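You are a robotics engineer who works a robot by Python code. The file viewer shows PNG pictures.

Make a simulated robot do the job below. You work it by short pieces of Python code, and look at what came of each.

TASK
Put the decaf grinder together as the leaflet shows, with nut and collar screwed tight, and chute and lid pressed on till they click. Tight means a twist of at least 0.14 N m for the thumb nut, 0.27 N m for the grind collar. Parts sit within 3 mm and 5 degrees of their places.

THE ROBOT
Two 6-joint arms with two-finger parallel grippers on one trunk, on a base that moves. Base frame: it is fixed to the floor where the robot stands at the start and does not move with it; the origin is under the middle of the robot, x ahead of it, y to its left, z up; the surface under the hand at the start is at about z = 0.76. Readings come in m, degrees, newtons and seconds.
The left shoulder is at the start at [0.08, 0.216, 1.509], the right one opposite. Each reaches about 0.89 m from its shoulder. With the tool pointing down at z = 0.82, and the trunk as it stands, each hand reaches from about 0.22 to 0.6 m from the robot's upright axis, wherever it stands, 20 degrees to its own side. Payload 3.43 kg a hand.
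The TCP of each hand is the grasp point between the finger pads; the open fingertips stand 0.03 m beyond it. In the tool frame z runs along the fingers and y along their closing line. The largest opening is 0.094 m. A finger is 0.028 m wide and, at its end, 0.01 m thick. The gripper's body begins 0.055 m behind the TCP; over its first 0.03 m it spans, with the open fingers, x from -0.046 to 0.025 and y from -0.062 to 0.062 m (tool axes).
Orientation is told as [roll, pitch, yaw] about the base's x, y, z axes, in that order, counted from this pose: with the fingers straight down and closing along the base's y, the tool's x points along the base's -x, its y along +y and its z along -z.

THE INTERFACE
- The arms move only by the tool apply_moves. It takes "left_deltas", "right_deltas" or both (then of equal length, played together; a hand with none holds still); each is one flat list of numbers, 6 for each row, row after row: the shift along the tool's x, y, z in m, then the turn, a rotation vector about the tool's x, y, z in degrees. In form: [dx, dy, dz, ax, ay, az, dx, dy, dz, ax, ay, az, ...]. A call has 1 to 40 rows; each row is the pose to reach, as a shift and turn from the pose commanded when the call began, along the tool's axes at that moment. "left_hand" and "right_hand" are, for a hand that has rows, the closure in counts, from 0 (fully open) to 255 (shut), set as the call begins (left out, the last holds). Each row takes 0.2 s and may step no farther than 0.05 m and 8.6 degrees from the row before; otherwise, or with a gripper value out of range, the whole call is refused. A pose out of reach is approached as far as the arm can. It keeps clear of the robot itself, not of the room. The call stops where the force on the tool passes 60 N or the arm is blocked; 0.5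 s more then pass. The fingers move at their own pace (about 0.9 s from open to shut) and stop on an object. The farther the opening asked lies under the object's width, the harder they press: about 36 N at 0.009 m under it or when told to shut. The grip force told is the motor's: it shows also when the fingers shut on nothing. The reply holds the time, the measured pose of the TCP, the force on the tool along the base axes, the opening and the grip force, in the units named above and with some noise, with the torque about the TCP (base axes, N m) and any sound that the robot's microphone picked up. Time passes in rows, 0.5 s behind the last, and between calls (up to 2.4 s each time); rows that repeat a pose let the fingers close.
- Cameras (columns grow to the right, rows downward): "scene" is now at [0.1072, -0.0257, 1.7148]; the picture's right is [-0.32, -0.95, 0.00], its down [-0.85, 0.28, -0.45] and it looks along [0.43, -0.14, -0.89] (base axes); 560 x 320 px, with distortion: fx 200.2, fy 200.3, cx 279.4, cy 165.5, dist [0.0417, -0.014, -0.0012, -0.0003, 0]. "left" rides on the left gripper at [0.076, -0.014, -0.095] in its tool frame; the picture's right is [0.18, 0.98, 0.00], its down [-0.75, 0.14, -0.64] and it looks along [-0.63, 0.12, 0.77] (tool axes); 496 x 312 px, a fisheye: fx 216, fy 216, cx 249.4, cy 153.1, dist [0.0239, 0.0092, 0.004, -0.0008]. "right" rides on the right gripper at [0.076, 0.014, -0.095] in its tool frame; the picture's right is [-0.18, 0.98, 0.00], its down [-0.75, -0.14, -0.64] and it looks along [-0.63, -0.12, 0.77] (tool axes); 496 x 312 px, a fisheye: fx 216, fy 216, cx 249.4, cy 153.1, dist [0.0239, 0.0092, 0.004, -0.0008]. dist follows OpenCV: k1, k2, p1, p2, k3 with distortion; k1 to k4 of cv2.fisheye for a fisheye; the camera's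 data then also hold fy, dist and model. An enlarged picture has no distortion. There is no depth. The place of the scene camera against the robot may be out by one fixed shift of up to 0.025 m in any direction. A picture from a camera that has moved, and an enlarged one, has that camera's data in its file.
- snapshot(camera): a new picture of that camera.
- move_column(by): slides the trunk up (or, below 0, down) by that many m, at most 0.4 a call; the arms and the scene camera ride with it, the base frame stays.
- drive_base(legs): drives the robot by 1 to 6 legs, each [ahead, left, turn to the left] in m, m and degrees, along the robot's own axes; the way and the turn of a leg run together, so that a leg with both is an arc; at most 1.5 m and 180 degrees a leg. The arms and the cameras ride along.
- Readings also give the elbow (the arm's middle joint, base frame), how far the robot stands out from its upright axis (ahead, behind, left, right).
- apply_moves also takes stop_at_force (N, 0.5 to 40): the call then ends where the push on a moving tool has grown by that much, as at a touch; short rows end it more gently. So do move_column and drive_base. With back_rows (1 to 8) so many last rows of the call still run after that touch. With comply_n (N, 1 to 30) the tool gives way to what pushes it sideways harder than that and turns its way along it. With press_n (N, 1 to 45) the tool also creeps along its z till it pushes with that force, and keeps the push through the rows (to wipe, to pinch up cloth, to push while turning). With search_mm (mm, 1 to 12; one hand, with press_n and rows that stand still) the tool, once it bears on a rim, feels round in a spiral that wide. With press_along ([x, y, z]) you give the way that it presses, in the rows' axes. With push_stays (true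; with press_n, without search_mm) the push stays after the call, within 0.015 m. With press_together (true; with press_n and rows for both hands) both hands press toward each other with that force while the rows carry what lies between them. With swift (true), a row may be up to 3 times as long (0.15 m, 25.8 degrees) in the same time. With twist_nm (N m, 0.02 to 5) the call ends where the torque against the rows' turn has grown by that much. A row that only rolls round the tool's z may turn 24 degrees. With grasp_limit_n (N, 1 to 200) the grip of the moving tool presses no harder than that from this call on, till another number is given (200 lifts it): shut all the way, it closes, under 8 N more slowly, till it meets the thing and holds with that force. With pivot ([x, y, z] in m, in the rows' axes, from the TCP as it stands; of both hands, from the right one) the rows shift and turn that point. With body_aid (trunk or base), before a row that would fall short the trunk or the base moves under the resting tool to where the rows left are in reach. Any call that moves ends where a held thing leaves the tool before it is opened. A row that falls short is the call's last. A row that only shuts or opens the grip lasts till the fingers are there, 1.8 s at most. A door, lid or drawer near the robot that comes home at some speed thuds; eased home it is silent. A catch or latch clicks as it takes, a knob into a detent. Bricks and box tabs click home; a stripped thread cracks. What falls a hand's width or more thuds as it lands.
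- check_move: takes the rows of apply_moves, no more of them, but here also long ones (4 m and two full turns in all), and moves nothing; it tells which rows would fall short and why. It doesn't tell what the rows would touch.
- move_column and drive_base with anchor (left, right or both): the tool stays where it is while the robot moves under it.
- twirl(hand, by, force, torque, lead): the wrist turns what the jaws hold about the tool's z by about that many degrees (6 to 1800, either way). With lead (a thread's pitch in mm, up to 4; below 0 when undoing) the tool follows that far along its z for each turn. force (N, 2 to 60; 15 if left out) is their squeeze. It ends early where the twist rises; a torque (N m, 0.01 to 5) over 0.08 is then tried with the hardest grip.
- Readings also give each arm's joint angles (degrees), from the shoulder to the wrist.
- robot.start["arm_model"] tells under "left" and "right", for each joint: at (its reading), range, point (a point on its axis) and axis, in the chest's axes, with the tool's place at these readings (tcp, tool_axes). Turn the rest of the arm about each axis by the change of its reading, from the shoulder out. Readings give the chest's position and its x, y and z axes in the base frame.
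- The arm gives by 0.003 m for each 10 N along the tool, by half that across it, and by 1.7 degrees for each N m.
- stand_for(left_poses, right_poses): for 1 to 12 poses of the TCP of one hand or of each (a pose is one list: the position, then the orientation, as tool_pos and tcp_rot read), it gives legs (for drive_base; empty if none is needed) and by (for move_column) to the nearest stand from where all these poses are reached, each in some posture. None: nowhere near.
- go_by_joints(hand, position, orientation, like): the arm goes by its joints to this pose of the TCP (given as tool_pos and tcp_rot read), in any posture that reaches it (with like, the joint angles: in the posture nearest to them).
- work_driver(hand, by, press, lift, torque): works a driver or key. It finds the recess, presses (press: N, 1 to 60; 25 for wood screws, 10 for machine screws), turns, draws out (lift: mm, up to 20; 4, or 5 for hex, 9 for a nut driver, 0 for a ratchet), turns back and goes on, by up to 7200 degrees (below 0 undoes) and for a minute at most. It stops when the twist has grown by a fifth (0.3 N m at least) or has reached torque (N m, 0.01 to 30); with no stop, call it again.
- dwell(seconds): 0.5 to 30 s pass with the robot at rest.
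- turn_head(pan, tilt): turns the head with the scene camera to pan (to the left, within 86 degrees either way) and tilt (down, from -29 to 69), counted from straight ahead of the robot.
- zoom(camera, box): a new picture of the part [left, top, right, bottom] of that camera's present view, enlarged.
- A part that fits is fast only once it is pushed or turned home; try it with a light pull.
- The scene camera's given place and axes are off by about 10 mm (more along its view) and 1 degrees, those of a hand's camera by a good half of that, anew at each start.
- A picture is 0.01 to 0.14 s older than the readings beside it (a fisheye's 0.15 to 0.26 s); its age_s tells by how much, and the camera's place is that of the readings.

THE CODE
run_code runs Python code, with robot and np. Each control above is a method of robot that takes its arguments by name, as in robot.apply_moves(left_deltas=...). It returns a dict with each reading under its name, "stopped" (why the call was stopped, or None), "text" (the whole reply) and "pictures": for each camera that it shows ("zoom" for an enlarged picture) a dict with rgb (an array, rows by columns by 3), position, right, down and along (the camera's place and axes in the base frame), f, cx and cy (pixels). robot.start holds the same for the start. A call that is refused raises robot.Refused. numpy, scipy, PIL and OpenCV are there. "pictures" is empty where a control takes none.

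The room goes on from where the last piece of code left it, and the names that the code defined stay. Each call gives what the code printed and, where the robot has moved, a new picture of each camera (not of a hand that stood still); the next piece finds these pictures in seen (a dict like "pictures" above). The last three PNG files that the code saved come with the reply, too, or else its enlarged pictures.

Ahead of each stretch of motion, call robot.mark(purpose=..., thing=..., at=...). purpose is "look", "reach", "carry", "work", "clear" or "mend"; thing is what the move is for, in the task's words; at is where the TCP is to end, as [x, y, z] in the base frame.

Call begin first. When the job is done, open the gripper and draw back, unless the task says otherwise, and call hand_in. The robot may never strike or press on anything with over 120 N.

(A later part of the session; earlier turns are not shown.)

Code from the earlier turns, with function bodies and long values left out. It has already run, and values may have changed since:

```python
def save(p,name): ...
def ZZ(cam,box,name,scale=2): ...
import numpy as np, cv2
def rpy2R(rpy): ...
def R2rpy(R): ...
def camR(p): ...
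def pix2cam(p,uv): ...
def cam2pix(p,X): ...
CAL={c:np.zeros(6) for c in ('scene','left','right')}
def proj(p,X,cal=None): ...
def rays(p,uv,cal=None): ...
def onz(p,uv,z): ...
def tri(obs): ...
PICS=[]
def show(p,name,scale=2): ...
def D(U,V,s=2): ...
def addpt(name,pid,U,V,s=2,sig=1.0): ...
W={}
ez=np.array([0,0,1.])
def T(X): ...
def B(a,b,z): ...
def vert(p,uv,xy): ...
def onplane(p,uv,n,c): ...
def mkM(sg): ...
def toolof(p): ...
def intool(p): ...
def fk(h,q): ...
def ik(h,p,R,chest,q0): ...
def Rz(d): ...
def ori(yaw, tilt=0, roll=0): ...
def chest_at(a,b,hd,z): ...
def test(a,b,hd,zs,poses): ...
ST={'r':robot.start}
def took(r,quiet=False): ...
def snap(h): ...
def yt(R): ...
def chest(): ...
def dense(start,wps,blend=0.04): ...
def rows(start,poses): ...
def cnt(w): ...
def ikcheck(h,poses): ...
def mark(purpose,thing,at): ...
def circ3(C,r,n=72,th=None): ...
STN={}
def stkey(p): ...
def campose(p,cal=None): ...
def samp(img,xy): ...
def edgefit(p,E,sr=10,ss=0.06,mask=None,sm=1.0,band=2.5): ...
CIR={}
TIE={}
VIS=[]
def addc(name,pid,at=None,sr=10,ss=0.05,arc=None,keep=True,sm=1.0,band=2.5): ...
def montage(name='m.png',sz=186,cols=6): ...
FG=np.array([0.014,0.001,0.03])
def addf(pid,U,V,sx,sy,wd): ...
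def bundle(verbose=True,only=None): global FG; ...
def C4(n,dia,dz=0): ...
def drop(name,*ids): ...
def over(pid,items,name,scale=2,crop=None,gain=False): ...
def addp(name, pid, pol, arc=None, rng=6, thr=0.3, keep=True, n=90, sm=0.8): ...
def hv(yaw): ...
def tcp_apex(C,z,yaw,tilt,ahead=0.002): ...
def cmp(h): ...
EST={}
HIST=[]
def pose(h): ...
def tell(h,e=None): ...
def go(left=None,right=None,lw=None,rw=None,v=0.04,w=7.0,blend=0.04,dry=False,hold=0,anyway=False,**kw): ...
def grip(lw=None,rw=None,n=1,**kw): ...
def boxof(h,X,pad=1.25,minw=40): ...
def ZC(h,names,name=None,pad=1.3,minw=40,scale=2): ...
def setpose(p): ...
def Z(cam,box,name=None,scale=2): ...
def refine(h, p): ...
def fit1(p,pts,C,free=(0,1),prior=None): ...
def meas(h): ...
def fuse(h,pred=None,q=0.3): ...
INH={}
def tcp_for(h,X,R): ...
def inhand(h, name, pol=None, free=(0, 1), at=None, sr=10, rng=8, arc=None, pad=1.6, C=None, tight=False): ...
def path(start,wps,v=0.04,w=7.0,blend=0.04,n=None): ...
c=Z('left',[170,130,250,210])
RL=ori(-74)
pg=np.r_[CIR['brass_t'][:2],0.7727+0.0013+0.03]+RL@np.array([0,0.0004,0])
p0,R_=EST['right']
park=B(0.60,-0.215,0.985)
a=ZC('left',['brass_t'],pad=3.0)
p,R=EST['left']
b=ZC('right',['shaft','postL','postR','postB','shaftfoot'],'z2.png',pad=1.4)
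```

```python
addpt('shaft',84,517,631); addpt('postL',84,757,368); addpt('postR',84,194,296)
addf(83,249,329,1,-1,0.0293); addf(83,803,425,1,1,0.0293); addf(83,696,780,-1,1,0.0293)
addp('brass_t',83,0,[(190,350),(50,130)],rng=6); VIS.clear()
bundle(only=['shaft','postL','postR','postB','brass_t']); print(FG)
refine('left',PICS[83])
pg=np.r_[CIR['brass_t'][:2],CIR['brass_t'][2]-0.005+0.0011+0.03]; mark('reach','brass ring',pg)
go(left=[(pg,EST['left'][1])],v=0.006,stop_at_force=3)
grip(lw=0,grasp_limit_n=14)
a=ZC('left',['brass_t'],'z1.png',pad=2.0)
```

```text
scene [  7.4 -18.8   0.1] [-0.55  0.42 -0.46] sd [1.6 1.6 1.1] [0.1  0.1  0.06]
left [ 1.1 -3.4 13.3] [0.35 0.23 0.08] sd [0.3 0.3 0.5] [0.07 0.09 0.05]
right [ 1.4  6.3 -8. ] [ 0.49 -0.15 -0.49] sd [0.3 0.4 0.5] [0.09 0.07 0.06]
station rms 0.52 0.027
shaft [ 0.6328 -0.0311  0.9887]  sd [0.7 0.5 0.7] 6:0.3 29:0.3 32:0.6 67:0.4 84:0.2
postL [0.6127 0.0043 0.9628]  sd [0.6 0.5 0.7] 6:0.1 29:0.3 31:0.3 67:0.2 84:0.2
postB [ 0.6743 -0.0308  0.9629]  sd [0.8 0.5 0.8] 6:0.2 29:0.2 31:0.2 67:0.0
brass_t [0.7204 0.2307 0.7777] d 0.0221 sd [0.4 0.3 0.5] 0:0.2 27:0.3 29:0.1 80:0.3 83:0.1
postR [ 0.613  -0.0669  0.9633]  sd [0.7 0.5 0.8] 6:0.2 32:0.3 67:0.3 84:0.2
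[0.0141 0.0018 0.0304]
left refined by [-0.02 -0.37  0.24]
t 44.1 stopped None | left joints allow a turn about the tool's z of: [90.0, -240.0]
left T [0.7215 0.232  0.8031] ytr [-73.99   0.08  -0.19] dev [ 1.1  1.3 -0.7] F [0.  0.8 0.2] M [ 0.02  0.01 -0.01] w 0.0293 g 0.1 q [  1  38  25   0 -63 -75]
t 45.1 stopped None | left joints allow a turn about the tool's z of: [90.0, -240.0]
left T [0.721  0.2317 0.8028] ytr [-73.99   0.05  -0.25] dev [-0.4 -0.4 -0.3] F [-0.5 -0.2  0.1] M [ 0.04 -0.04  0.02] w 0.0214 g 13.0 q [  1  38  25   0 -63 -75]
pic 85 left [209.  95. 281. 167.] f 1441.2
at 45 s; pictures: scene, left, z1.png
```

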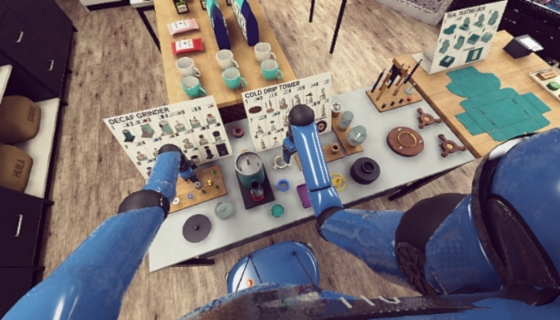

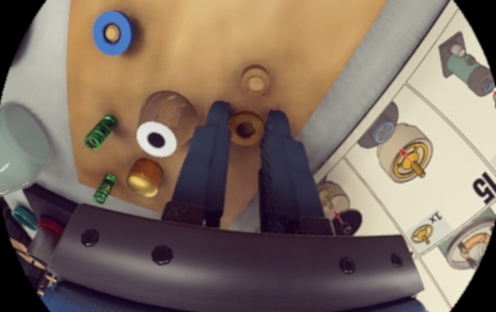

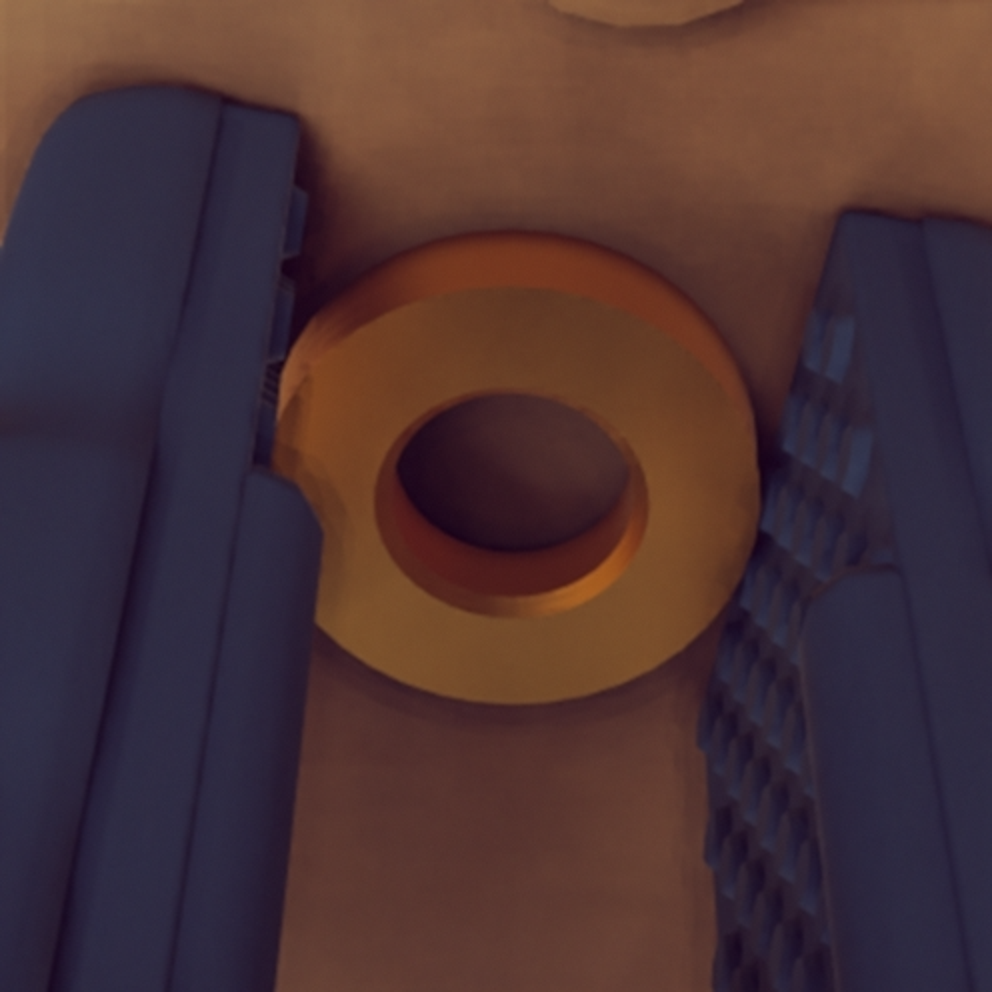

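```python
CIR['tmp']=CIR['brass_t'].copy(); p,R=EST['left']
pts=addc('tmp',85,sr=14,ss=0.02,arc=(230,130),keep=False); c,e=fit1(PICS[85],pts,CIR['tmp'],(0,1,2)); print(R.T@(c[:3]-p),e); c,e=fit1(PICS[85],pts,CIR['tmp']); print(R.T@(c[:3]-p),e); INH['left']=R.T@(c[:3]-p); montage()
RL=ori(-70); pre=tcp_for('left',W['shaft']+[0,0,0.005+0.006],RL); print(T(pre))
mark('carry','brass ring',pre)
go(left=[(p+0.07*ez,R,0.04),(B(0.675,0.085,1.022),RL,0.05),(pre,RL)])
def look(rad,th=0.005,name='z1.png',tgt='shaft',pad=1.9,h='left',rname='z2.png'):
    p,R=EST[h]; cc=p+R@INH[h]; X=W[tgt]
    a=ZC(h,list(circ3(cc,rad,8))+[X,X-[0,0,0.02]],pad=pad)
    ax=np.array([X-[0,0,z] for z in np.arange(0,0.06,0.004)])
    over(a['id'],[circ3(cc,rad),circ3(X,0.0027,24),ax],name,gain=True)
    o='right' if h=='left' else 'left'
    b=ZC(o,list(circ3(cc,rad,8))+[X,X-[0,0,0.015]],pad=1.7,minw=50)
    over(b['id'],[circ3(cc,rad),circ3(X,0.0027,24),ax,circ3(cc-[0,0,th],rad)],rname,gain=True)
    print('part',T(cc),'target',T(X)); return a,b
look(0.011);
```

```text
[-0.     -0.0005  0.0249] 0.16955927653662742
[-0.0002 -0.0005  0.0251] 0.2636064788208289
[ 0.6332 -0.0308  1.0248]
t 48.0 stopped None | left joints allow a turn about the tool's z of: [130.0, -210.0]
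left T [ 0.6326 -0.032   1.0253] ytr [-70.04  -0.2    0.33] dev [-0.7 -1.2  0.5] F [ 1.5 -0.3  0.3] M [0.01 0.01 0.03] w 0.0211 g 13.0 q [ -31   26   87    0 -113  -39]
pic 86 left [209.  88. 283. 162.] f 1392.2
pic 87 right [402. 176. 452. 226.] f 956.0
part [ 0.6323 -0.0322  1.0002] target [ 0.6328 -0.0311  0.9887]
at 48 s; pictures: scene, left, m.png, z1.png, z2.png
```

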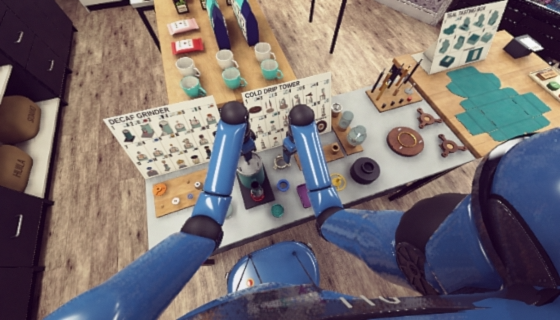

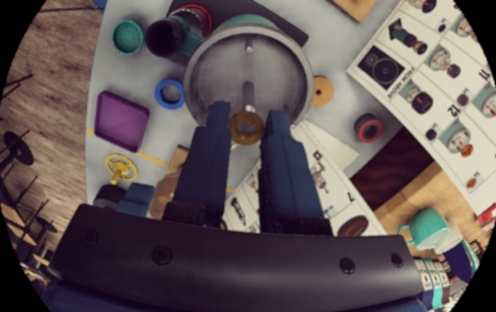

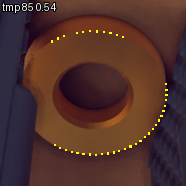

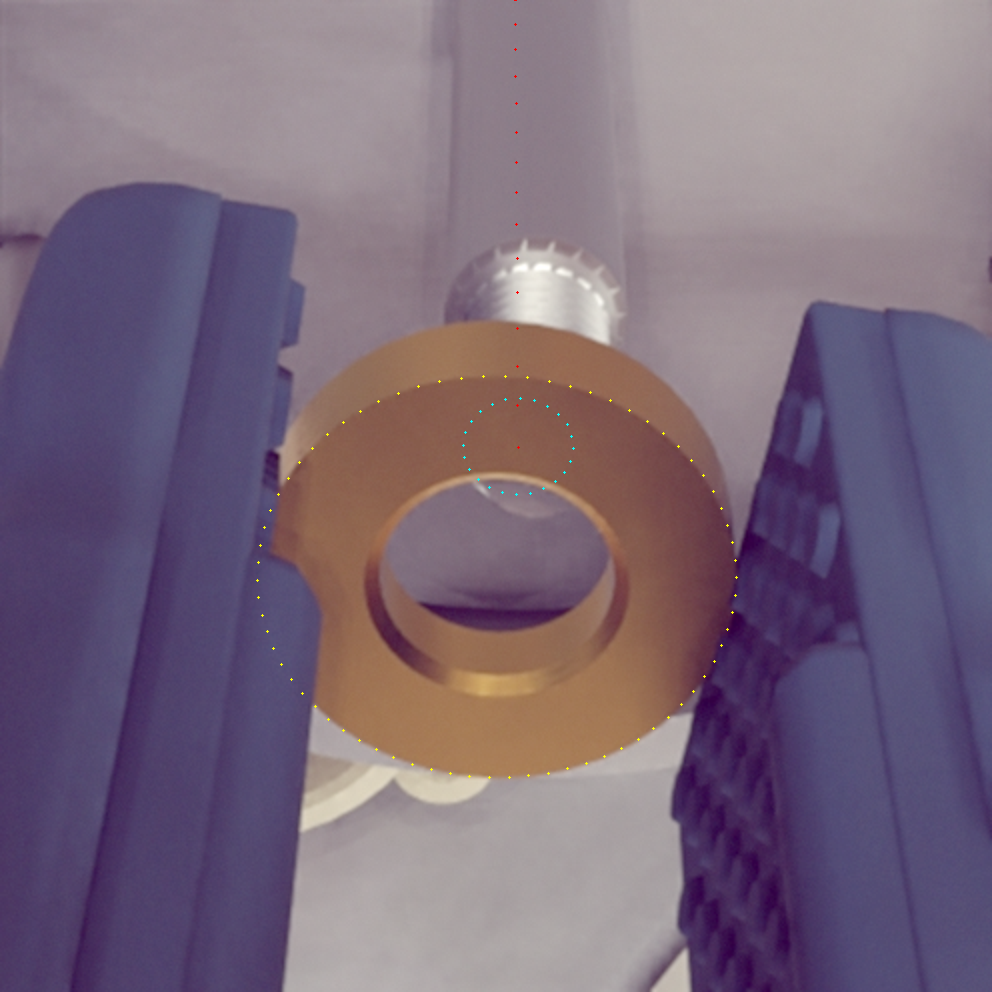

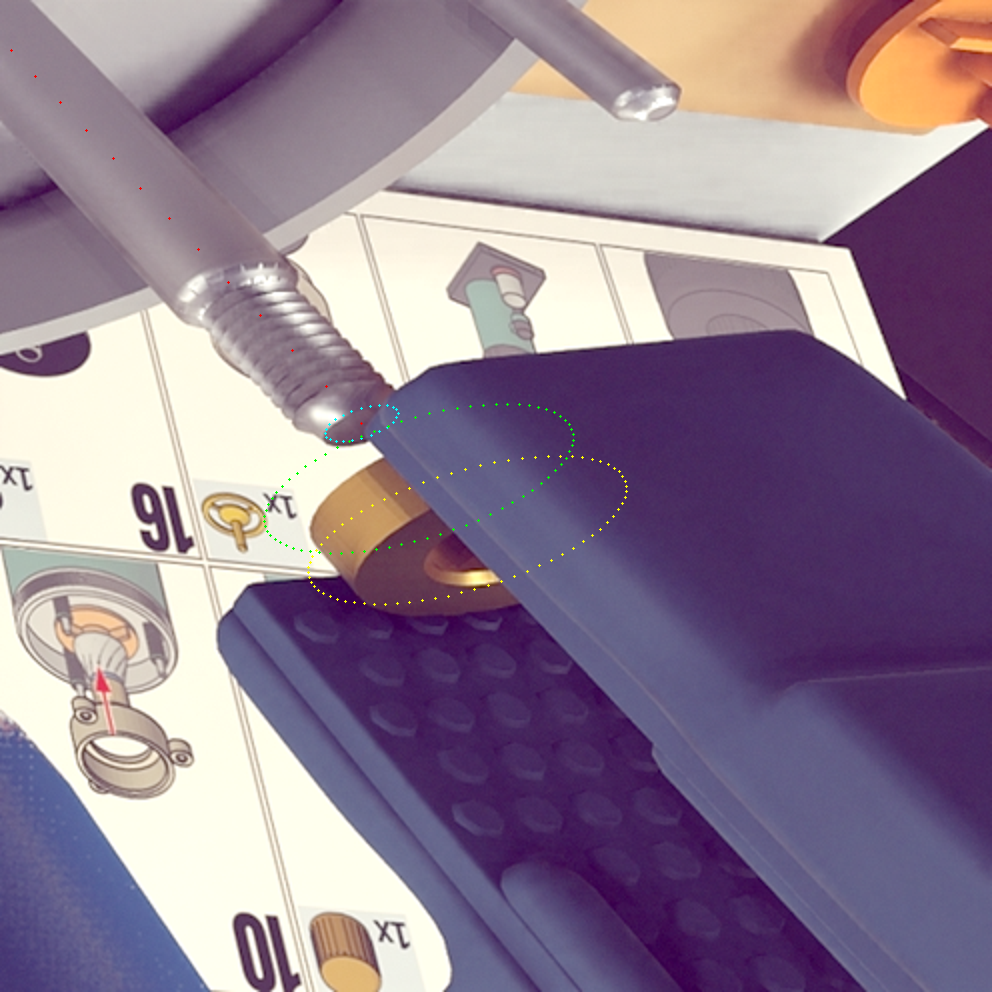

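```python
a=Z('left',[180,10,320,150]); b=Z('right',[345,95,455,205]); print(a['id'],b['id'])
CIR['rim_i']=np.r_[W['shaft'][:2],0.9425,0.0498]; CIR['rim_o']=np.r_[W['shaft'][:2],0.9425,0.0552]
for q,nm in ((a,'z1.png'),(b,'z2.png')):
    over(q['id'],[circ3(CIR['rim_i'],0.0498),circ3(CIR['rim_o'],0.0552),np.array([W[n] for n in ('shaft','postL','postR','postB','shaftfoot')])],nm)
```

```text
88 89
at 48 s; pictures: z1.png, z2.png
```

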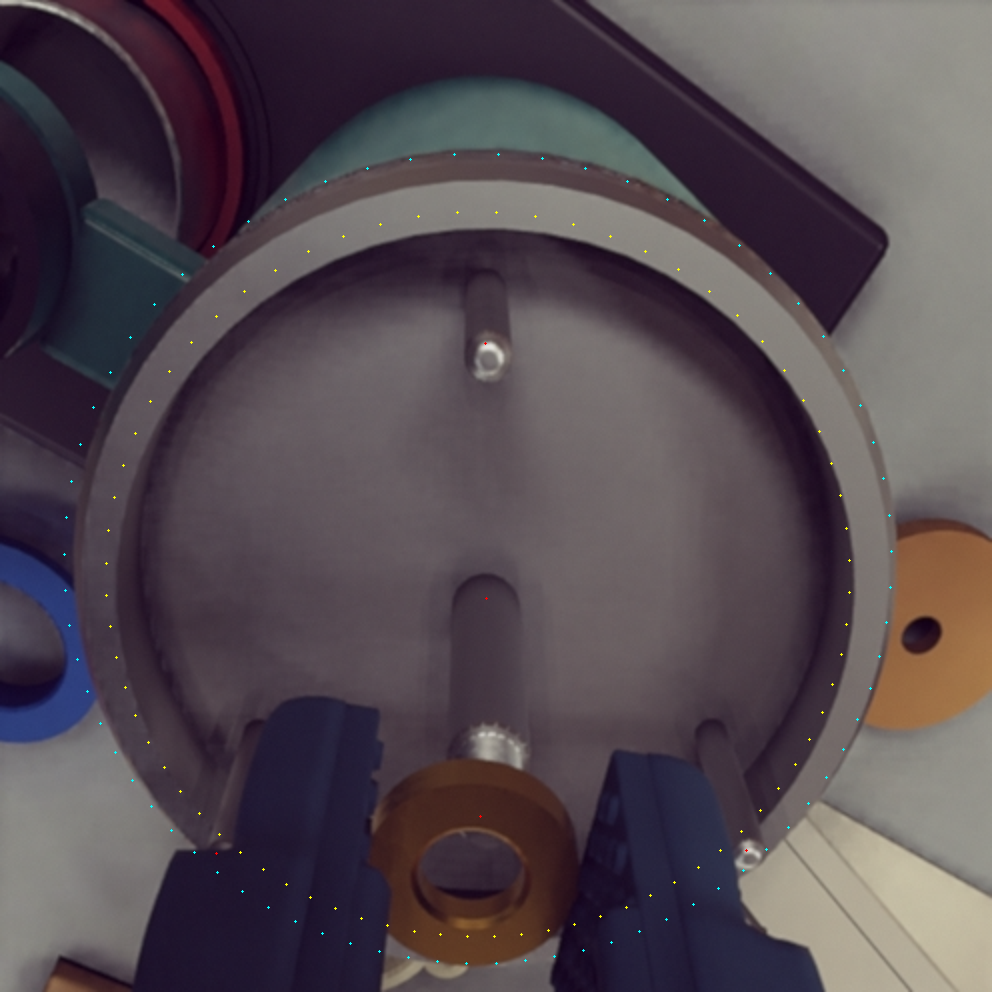

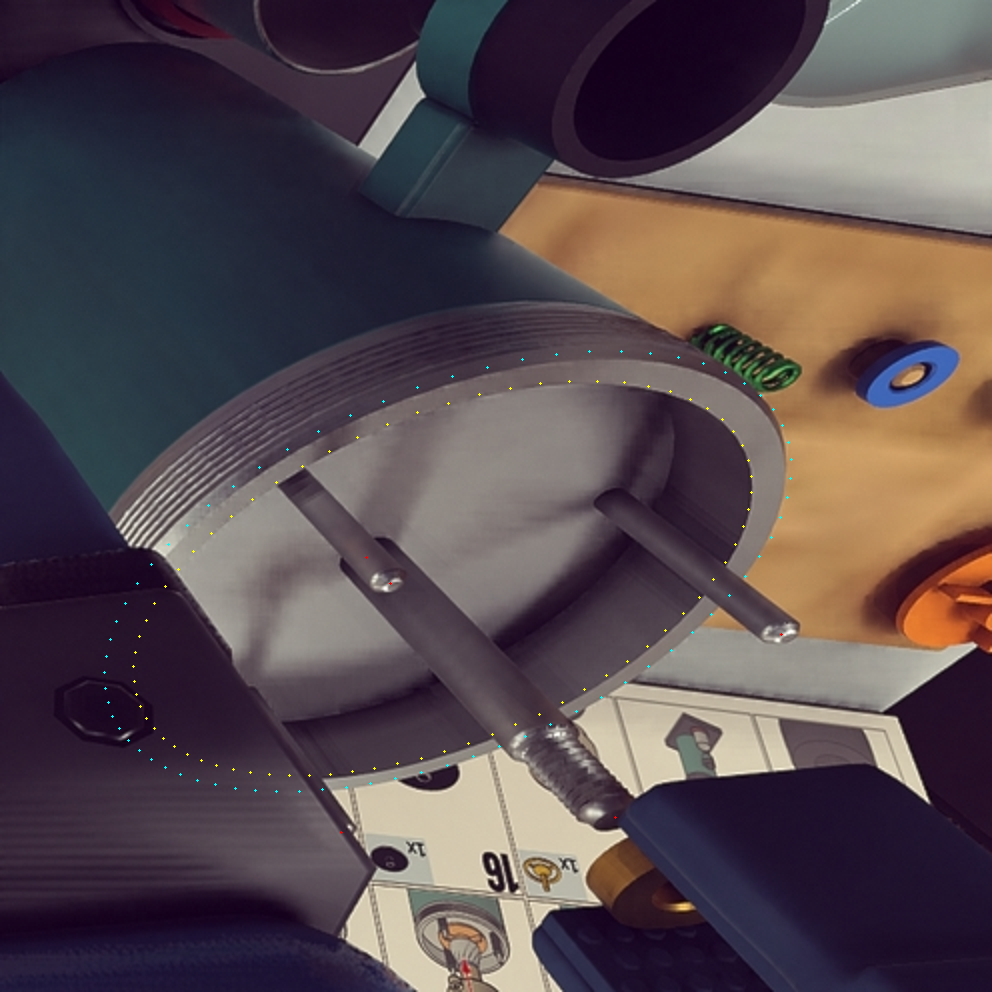

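```python
addpt('postL',88,488,361,sig=0.6); addpt('postB',88,749,857,sig=0.6); addpt('postL',89,780,633); addpt('postR',89,388,583); addpt('shaft',87,362,427)
CIR['rim_i'][3]=0.049; CIR['rim_o'][3]=0.0538; TIE['rim_o']='rim_i'
bundle(verbose=False)
addp('rim_i',88,1,(330,215),rng=8); addp('rim_o',88,-1,(10,170),rng=8)
addp('rim_i',89,1,[(240,60)],rng=4); addp('rim_o',89,0,[(40,100),(240,290)],rng=4); addp('rim_i',84,1,(250,60),rng=7); addp('rim_i',29,1,(270,60),rng=5); addp('rim_i',31,1,(250,340),rng=5); addp('rim_i',67,1,(0,150),rng=6)
montage(sz=240,cols=4)
bundle(only=['shaft','postL','postR','postB','rim_i','rim_o']); print(STN[stkey(PICS[88])]*1000)
```

```text
scene [  7.5 -19.1   0.2] [-0.57  0.42 -0.47] sd [1.5 1.5 1.1] [0.09 0.1  0.06]
left [ 1.  -3.4 13.1] [0.34 0.24 0.07] sd [0.2 0.3 0.5] [0.07 0.09 0.05]
right [ 1.4  6.3 -8. ] [ 0.49 -0.13 -0.48] sd [0.3 0.3 0.5] [0.08 0.07 0.06]
station rms 0.54 0.026
shaft [ 0.6332 -0.0312  0.9886]  sd [0.6 0.5 0.6] 6:0.1 29:0.2 32:0.7 67:0.7 84:0.3 87:0.5
postL [0.6128 0.004  0.9628]  sd [0.4 0.3 0.5] 6:0.2 29:0.4 31:0.4 67:0.1 84:0.3 88:0.2 89:0.2
postB [ 0.6744 -0.0307  0.9626]  sd [0.5 0.4 0.7] 6:0.2 29:0.3 31:0.1 67:0.1 88:0.1
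rim_i [ 0.6334 -0.0311  0.9429] d 0.0995 sd [0.4 0.3 0.5] 6:0.2 32:0.2 88:0.4 89:0.3 84:0.4 29:0.2 31:0.2 67:0.1
postR [ 0.6134 -0.0669  0.9629]  sd [0.6 0.5 0.7] 6:0.2 32:0.3 67:0.4 84:0.3 89:0.3
rim_o [ 0.6334 -0.031   0.9414] d 0.1083 sd [0.4 0.3 0.5] 88:0.4 89:1.2
[-0.3158 -0.8344 -0.7593  0.2887 -0.0343  0.0868]
at 48 s; pictures: m.png
```

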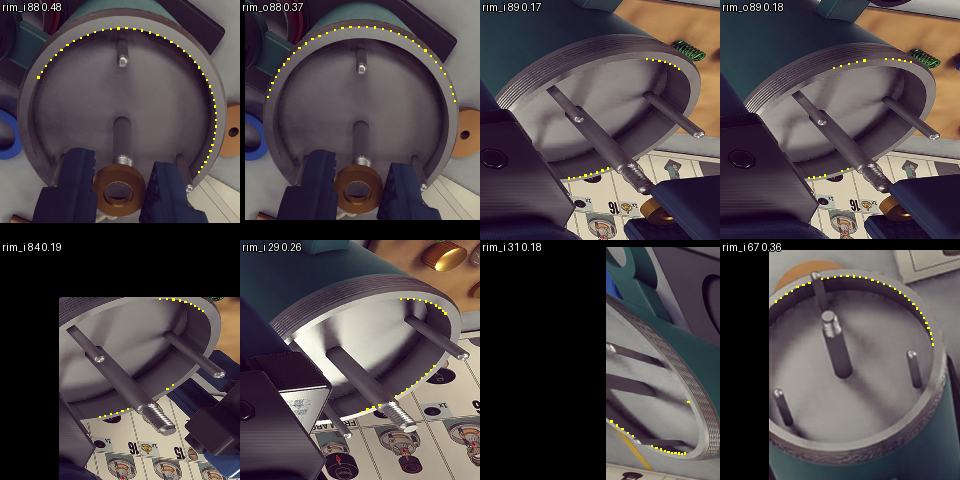

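```python
drop('rim_o',89); drop('rim_i',31); TIE['rim_i']='shaft'; bundle(verbose=False,only=['shaft','rim_i','shaftfoot'])
AX=np.mean([W[n] for n in ('postL','postR','postB')],0)[:2]; print(T(np.r_[AX,0]))
e0=EST['left']; refine('left',PICS[88]); EST['left']=((e0[0]+EST['left'][0])/2,EST['left'][1])
R=ori(-70); pk=tcp_for('left',np.r_[W['shaft'][:2],0.9265+0.005],R); mark('carry','brass ring',pk)
go(left=[(np.r_[pk[:2],1.020],R,0.002),(pk-0.002*ez,R)],v=0.008,stop_at_force=5)
p,R=EST['left']; print('ring top',T(p+R@INH['left']))
a=Z('left',[200,80,295,175],'z1.png'); b=Z('right',[365,125,440,200],'z2.png')
```

```text
shaft [ 0.6334 -0.0312  0.9886]  sd [0.4 0.3 0.5] 6:0.1 29:0.2 32:0.7 67:0.7 84:0.3 87:0.3
shaftfoot [ 0.6341 -0.0309  0.9267]  sd [1.3 0.7 1.3] 6:0.3 29:0.2
rim_i [ 0.6334 -0.0312  0.9429] d 0.0996 sd [0.4 0.3 0.5] 6:0.1 32:0.2 88:0.2 89:0.1 84:0.2 29:0.2 67:0.1
[ 0.6336 -0.0314  0.    ]
left refined by [-0.92  0.76  0.42]
t 51.2 stopped stopped in row 10 (left hand): the force on the tool changed by as much as was asked; the commanded pose now lies on the row's line, as far along as the tool got | left joints allow a turn about the tool's z of: [130.0, -210.0] ; stopped in row 10 (left hand): the force on the tool changed by as much as was asked; the commanded pose now lies on the row's line, as far along as the tool got
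left T [ 0.6359 -0.0309  0.9663] ytr [-70.08   0.29  -0.01] dev None F [0.1 0.5 0.8] M [ 0.06 -0.04  0.02] w 0.0211 g 13.4 q [ -31   24   79    0 -103  -39]
ring top [ 0.6355 -0.0314  0.9411]
at 51 s; pictures: scene, left, z1.png, z2.png
```

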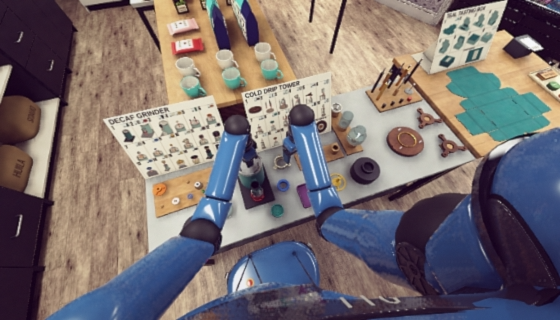

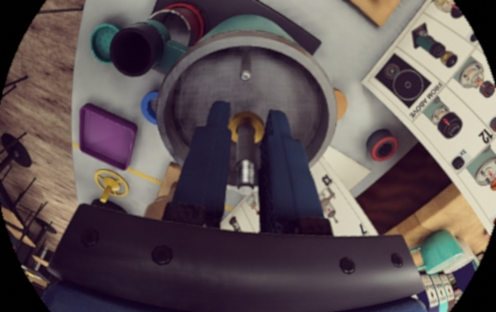

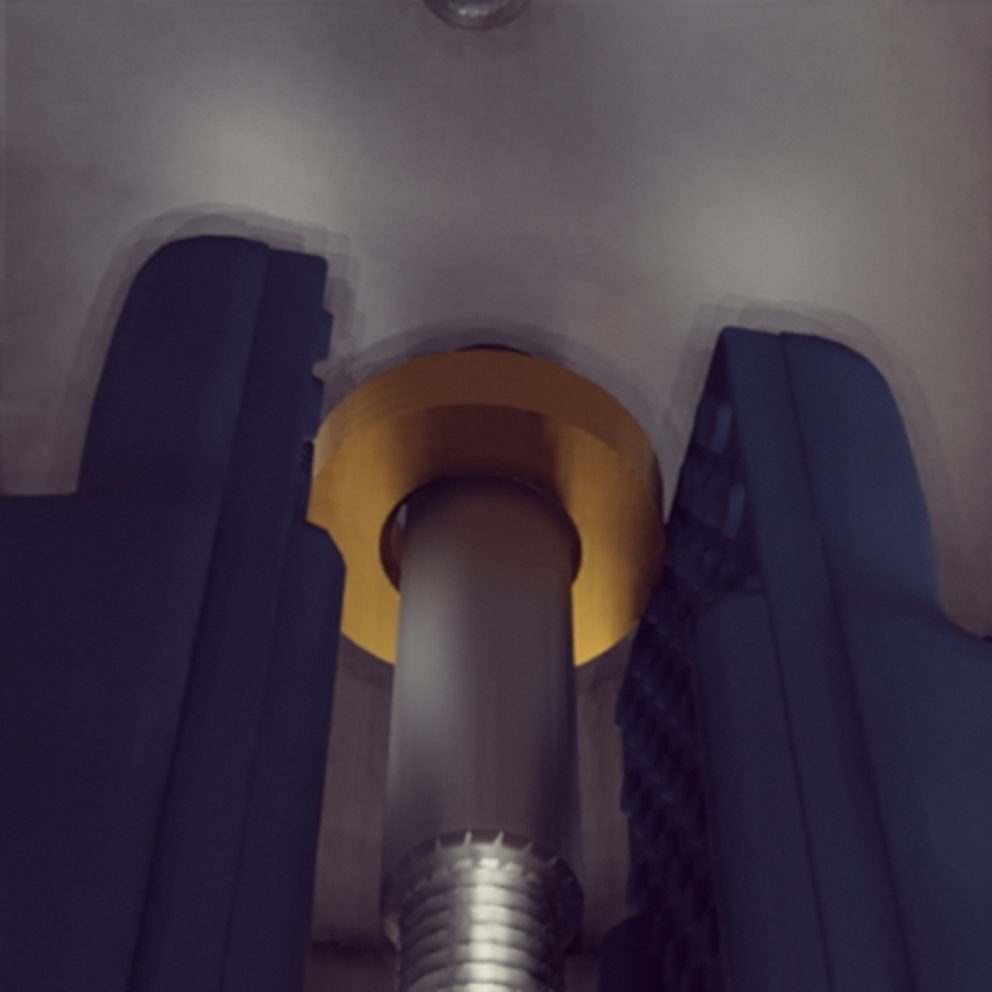

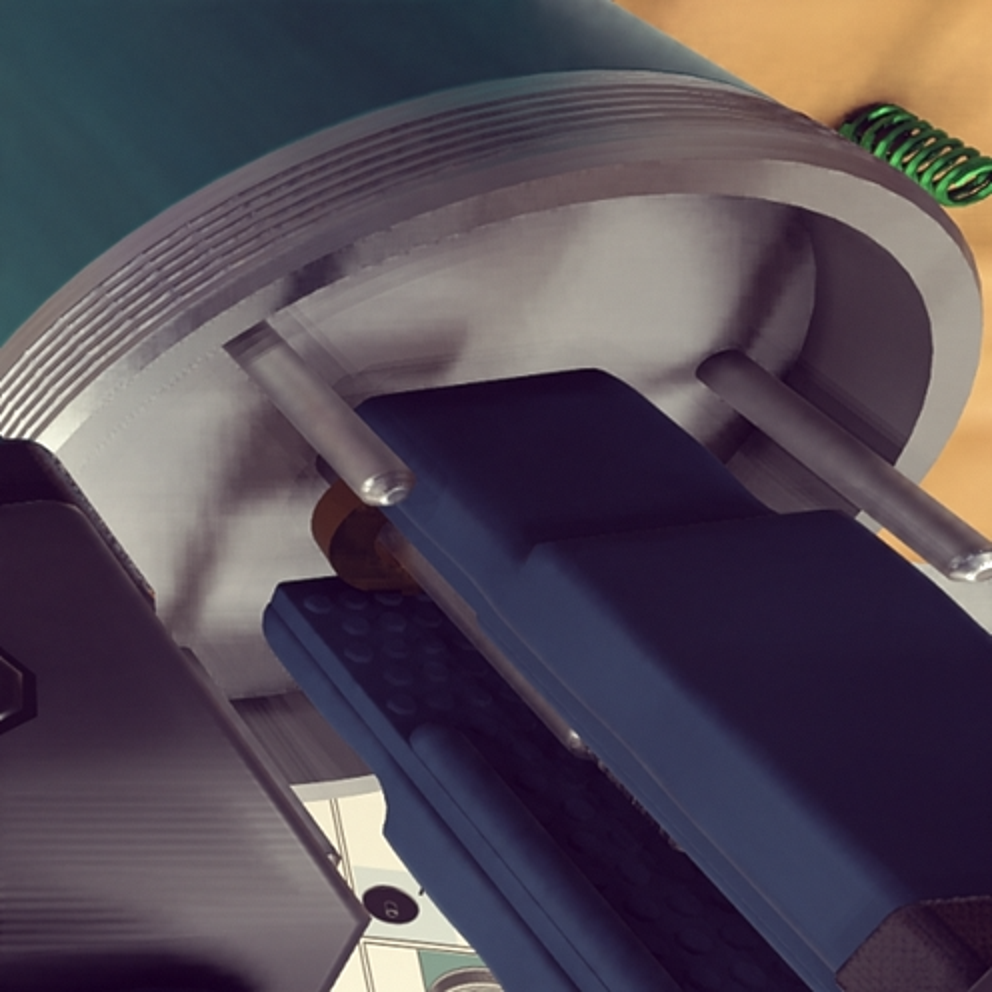

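```python
a=Z('left',[150,30,345,215]); 
p,R=EST['left']
over(a['id'],[circ3(CIR['rim_i'],CIR['rim_i'][3]),np.array([W[n]-[0,0,z] for n in ('shaft','postL','postR','postB') for z in (0,0.01,0.02,0.03)])],'z1.png',gain=True); print(a['id'])
print([ (n,R.T@(W[n]-p)) for n in ('postL','postR','postB','shaft')])
# finger outline in the tool frame from the left camera
q=intool(PICS[85])
for U,V in [(222,98),(140,86),(60,118),(0,250)]:
    o,d=rays(q,D(U,V),CAL); d=d[0]; print(o+d*(0.014-o[0])/d[0])
q=intool(PICS[90])
for U,V in [(78,493),(0,495),(945,615),(990,637)]:
    o,d=rays(q,D(U,V),CAL); d=d[0]; print(o+d*(0.014-o[0])/d[0])
```

```text
92
[('postL', array([ 0.0406, -0.0098,  0.0033])), ('postR', array([-0.0263, -0.0335,  0.0033])), ('postB', array([-0.0132,  0.0363,  0.0037])), ('shaft', array([ 0.0004, -0.0025, -0.0223]))]
[ 0.014  -0.0156  0.0312]
[ 0.014 -0.019  0.031]
[ 0.014  -0.0219  0.027 ]
[ 0.014  -0.0227  0.0156]
[ 0.014  -0.0219  0.0028]
[ 0.014  -0.0253  0.0017]
[0.014  0.0204 0.004 ]
[0.014  0.0225 0.0027]
at 51 s; pictures: z1.png
```

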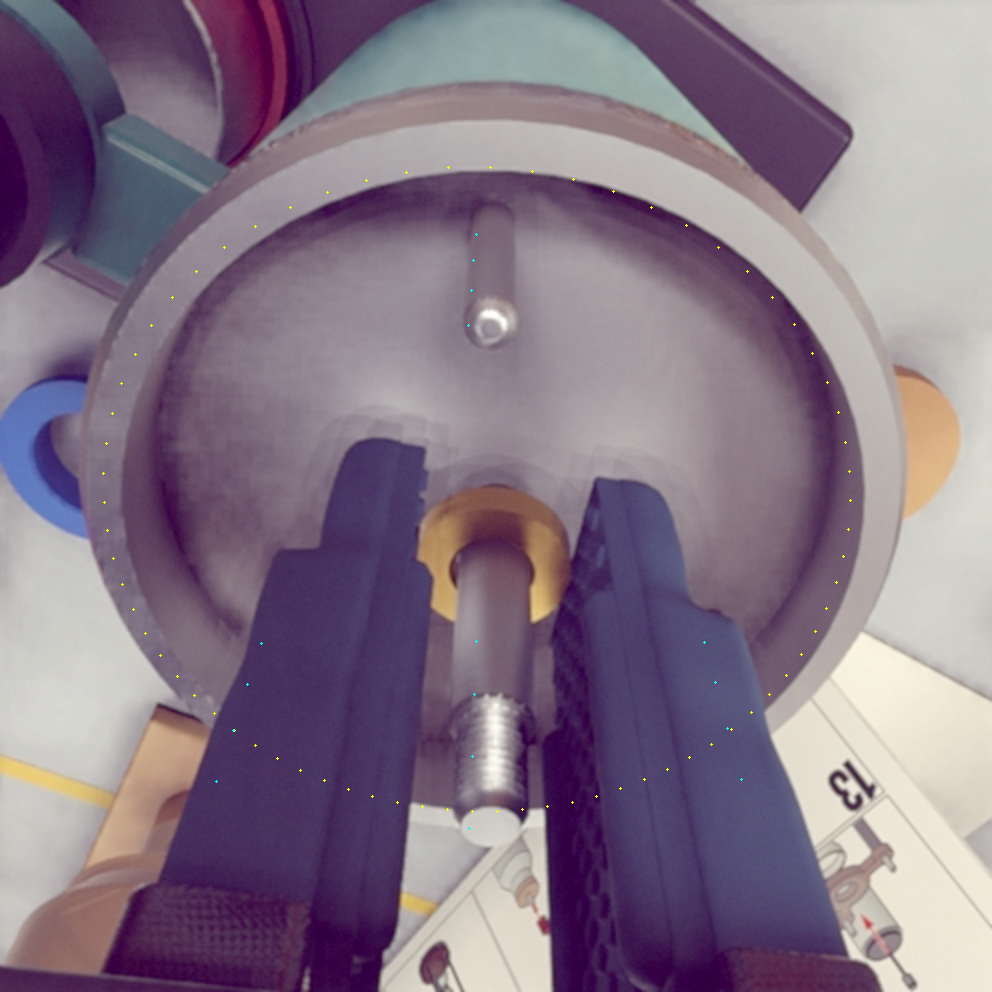

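```python
for n,uv in (('postR',(388,492)),('postL',(978,570))): print(n,(proj(PICS[91],W[n])*2+.5).round(1),uv)
for n,uv in (('postL',(491,326)),('shaft',(491,826))): print(n,(proj(PICS[92],W[n])*2+.5).round(1),uv)
print(ST['r']['text'])
for hh in HIST[-8:]:
    h,t,pred,(cp,cR),rd,q,ch=hh; f,_,_=fk(h,q)
    print(h[0],t,'cam-read',(T(cp-rd)*1000).round(1),'cam-pred',None if pred is None else (T(cp-pred[0])*1000).round(1),'cam-fk',(T(cp-(np.array([0.1212,-0.0195,1.449])+Rz(-13.14)@f))*1000).round(1),ch)
```

```text
postR [[389.9 492.2]] (388, 492)
postL [[975.2 567.7]] (978, 570)
postL [[468.5 325.2]] (491, 326)
shaft [[469.7 828.4]] (491, 826)
t: 51.2
left_tool_pos: [0.6112, -0.1753, 0.9663]
left_tcp_rot: [0.0, -0.1, -83.2]
left_contact_force: [0.2, 0.5, 0.8]
left_ft_torque: [0.05, -0.05, 0.02]
left_grip_width: 0.0211
left_gripper_force: 13.4
left_joint angles: [-30.7, 24.4, 0.0, 78.9, 0.1, -103.1, -39.3]
left_elbow: [0.381, 0.0477, 1.131]
right_tool_pos: [0.5328, -0.3481, 0.9868]
right_tcp_rot: [0.1, 0.0, 6.6]
right_contact_force: [0.4, -1.0, 0.5]
right_ft_torque: [0.01, -0.03, -0.02]
right_grip_width: 0.0747
right_gripper_force: 0.1
right_joint angles: [1.7, 8.4, 0.0, 105.8, 0.1, -114.3, -21.4]
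right_elbow: [0.2411, -0.2696, 1.0946]
left joints allow a turn about the tool's z of: [130.0, -210.0]
trunk travel left (down, up): [-0.78, 0.06]
robot x, y, heading: [0.1213, -0.0207, -13.1]
stands out: [0.565, 0.4, 0.335, 0.347]
chest position: [0.1231, -0.0184, 1.449]
chest axes: [[0.9738, -0.2275, -0.0002], [0.2275, 0.9738, 0.0], [0.0002, 0.0, 1.0]]
head pan, tilt: [-18.5, 63.2]
stopped in row 10 (left hand): the force on the tool changed by as much as was asked; the commanded pose now lies on the row's line, as far along as the tool got
r 40.8 cam-read [ 1.5 -0.1 -0.3] cam-pred [ 0.2  0.1 -0.8] cam-fk [ 2.2  0.8 -1.2] [0.123, -0.0183, 1.449]
l 40.8 cam-read [ 0.5 -0.4  0.8] cam-pred None cam-fk [2.6 0.6 0.5] [0.123, -0.0183, 1.449]
l 43.0 cam-read [-0.7 -0.7 -0.1] cam-pred [-0.5 -0.3 -0.6] cam-fk [ 1.5  1.  -0.4] [0.1231, -0.0185, 1.449]
r 43.0 cam-read [-0.6  1.6  0.7] cam-pred [-2.1 -0.8  2.5] cam-fk [1.5 2.1 0. ] [0.1231, -0.0185, 1.449]
l 44.1 cam-read [0.7 1.  0.3] cam-pred [ 1.1  1.3 -0.7] cam-fk [3.1 1.  0.1] [0.1232, -0.0184, 1.449]
l 45.1 cam-read [0.6 0.9 0.3] cam-pred [-0.4 -0.4 -0.3] cam-fk [ 2.2  1.6 -0.6] [0.1232, -0.0184, 1.449]
l 48.0 cam-read [-1.1 -0.1  0. ] cam-pred [-0.7 -1.2  0.5] cam-fk [ 1.2  0.4 -0.1] [0.123, -0.0183, 1.449]
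l 51.2 cam-read [ 0.8  0.2 -0. ] cam-pred None cam-fk [ 2.4  0.6 -0.3] [0.1231, -0.0184, 1.449]
at 51 s; pictures: none, as the robot has not moved
```

```python
p,R=EST['left']; mark('clear','brass ring',p)
grip(lw=0.031)
b=Z('left',[200,70,295,165],'z1.png')
p,R=EST['left']; RL=ori(-70); hov=np.r_[CIR['white_t'][:2],CIR['white_t'][2]+0.03+0.012]
mark('reach','white washer',hov)
go(left=[(p+0.05*ez,R,0.02),(B(0.635,0.12,1.0),RL,0.06),(hov+0.07*ez,RL,0.05),(hov,RL)],lw=0.040)
a=ZC('left',['white_t'],pad=2.0); over(a['id'],[circ3(CIR['white_t'],CIR['white_t'][3]),circ3(CIR['white_t']-[0,0,0.004,0],CIR['white_t'][3])],'z2.png')
c=Z('right',[365,125,440,200],'z3.png')
```

```text
t 52.0 stopped None | left joints allow a turn about the tool's z of: [130.0, -210.0]
left T [ 0.6354 -0.0332  0.9669] ytr [-70.01   0.25   0.01] dev [-0.5 -2.3  0.6] F [ 0.1 -0.7  0.3] M [-0.02 -0.   -0.03] w 0.0311 g 0.1 q [ -31   24   79    0 -103  -39]
t 55.3 stopped None | left joints allow a turn about the tool's z of: [90.0, -250.0]
left T [0.6275 0.3229 0.8267] ytr [-70.12  -0.26  -0.18] dev [-2.7  2.7  0.2] F [0.  0.  0.4] M [-0.01  0.04  0.02] w 0.0404 g 0.0 q [ 13  14  69   0 -83 -83]
pic 94 left [205.  77. 293. 165.] f 1154.9
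at 55 s; pictures: scene, left, z1.png, z2.png, z3.png
```

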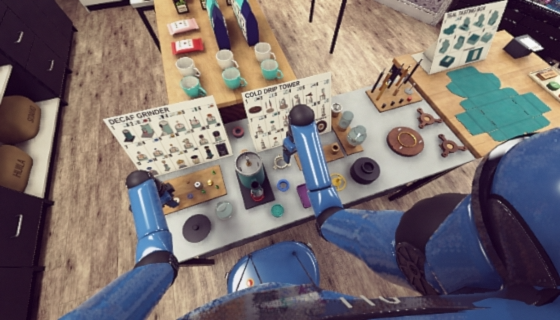

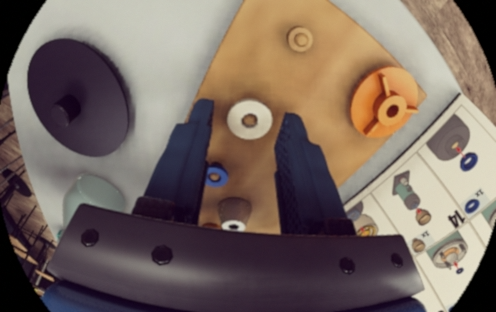

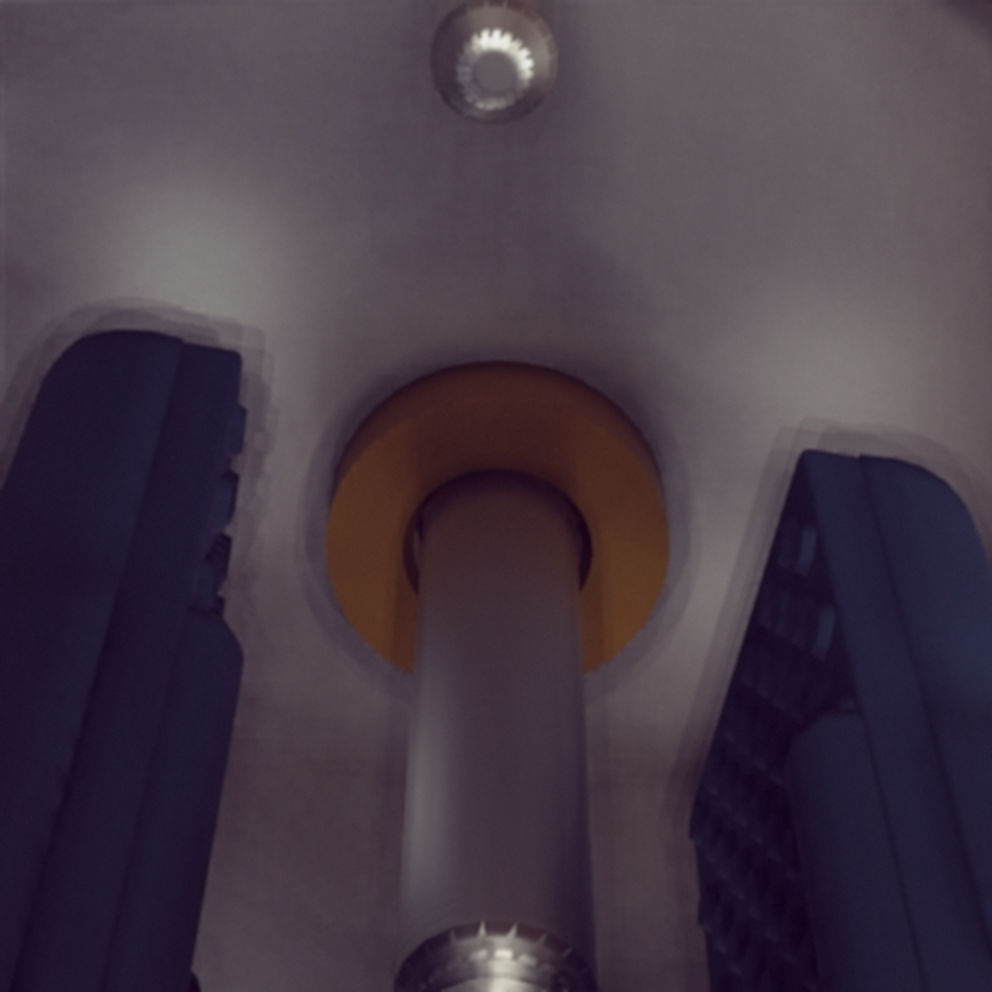

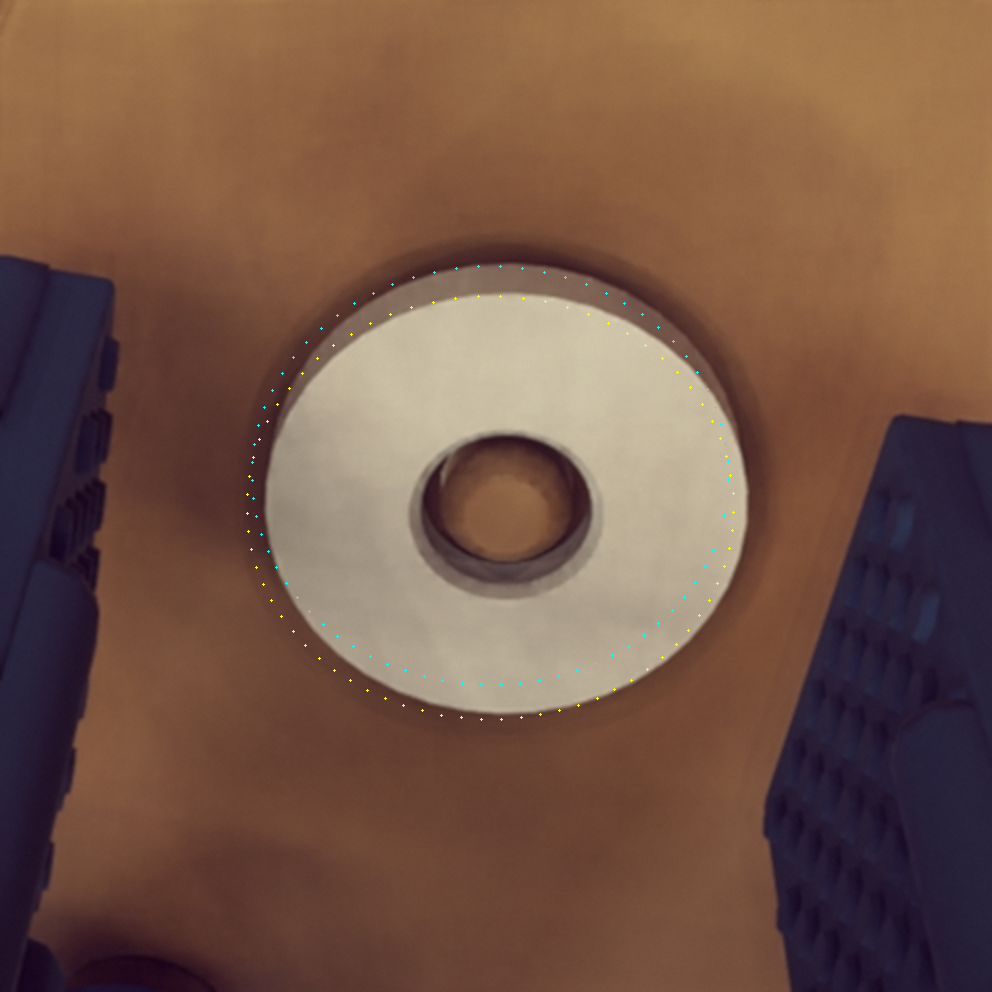

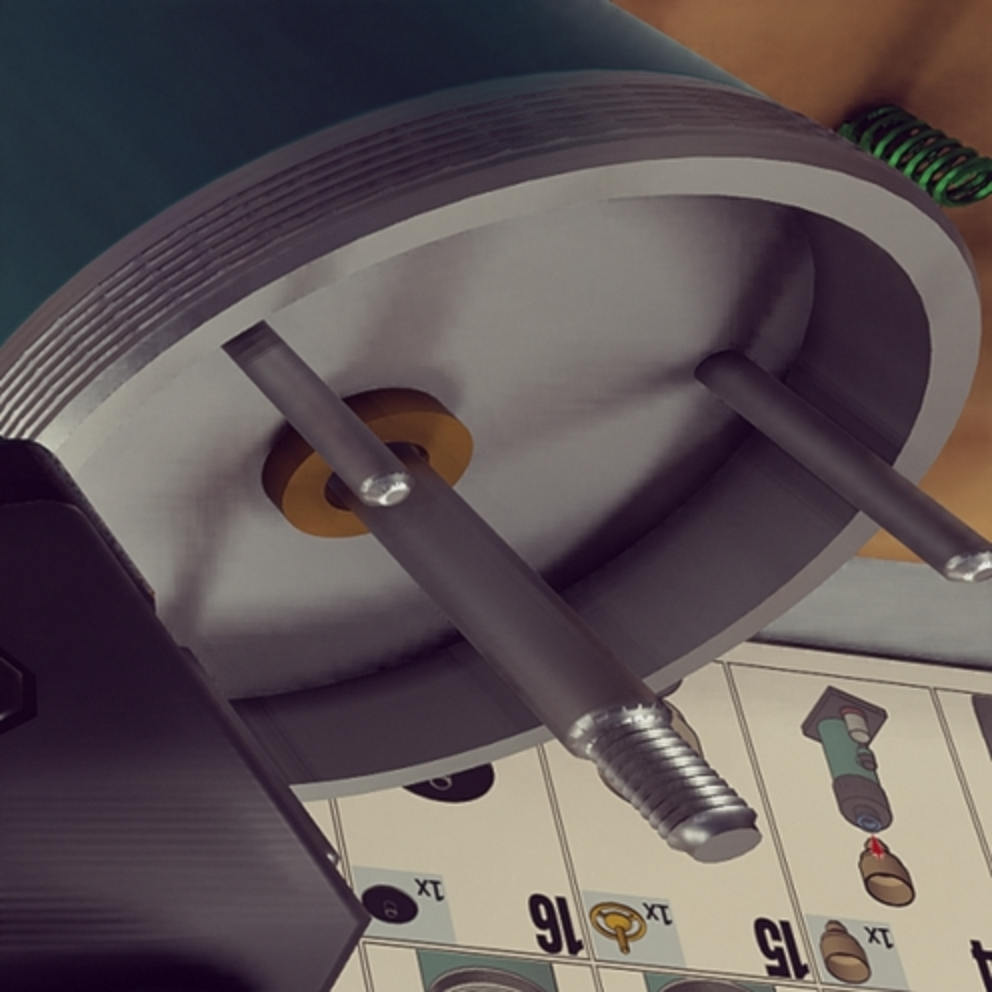

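```python
def locate(h,name,p=None,sr=14,arc=None,pad=2.0,pol=None,rng=8):
    p=p or ZC(h,[name],pad=pad)
    pts=addc(name,p['id'],sr=sr,ss=0.03,keep=False,arc=arc) if pol is None else addp(name,p['id'],pol,arc,rng=rng,keep=False)
    c,e=fit1(p,pts,CIR[name]); c2,e2=fit1(p,pts,CIR[name],(0,1,2))
    print(name,'seen at',T(c[:3]),round(e,2),'z free',T(c2[:3]),round(e2,2),'n',len(pts)); return c,c2
c,c2=locate('left','white_t',PICS[94])
R=ori(-70); pg=np.r_[c[:2],c[2]-0.004-0.0015+0.03]; mark('reach','white washer',pg)
go(left=[(pg+0.011*ez,R,0.003),(pg,R)],v=0.012)
grip(lw=0,grasp_limit_n=14)
c,c2=locate('left','white_t',arc=(230,130),pad=1.7); p,R=EST['left']; INH['left']=R.T@(c2[:3]-p); print(INH['left'],R.T@(c[:3]-p)); montage()
```

```text
white_t seen at [0.6309 0.321  0.7845] 1.14 z free [0.6313 0.3203 0.7832] 0.16 n 72
t 56.4 stopped None | left joints allow a turn about the tool's z of: [90.0, -250.0]
left T [0.6312 0.319  0.8101] ytr [-69.96   0.15   0.2 ] dev [ 0.4 -2.   1.1] F [-0.3 -0.7  0.1] M [-0.01 -0.01  0.  ] w 0.0404 g 0.2 q [ 12  15  64   0 -79 -82]
t 57.9 stopped None | left joints allow a turn about the tool's z of: [90.0, -250.0]
left T [0.6313 0.3191 0.8103] ytr [-69.96   0.13   0.12] dev [0.1 0.1 0.3] F [0.  0.  0.6] M [-0.03 -0.05  0.  ] w 0.0279 g 12.2 q [ 12  15  64   0 -79 -82]
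pic 96 left [204.  84. 289. 169.] f 1205.0
white_t seen at [0.6309 0.3196 0.7845] 1.06 z free [0.6306 0.32   0.7852] 0.82 n 43
[ 0.0011 -0.0005  0.0251] [ 0.0007 -0.0003  0.0258]
at 58 s; pictures: scene, left, m.png
```

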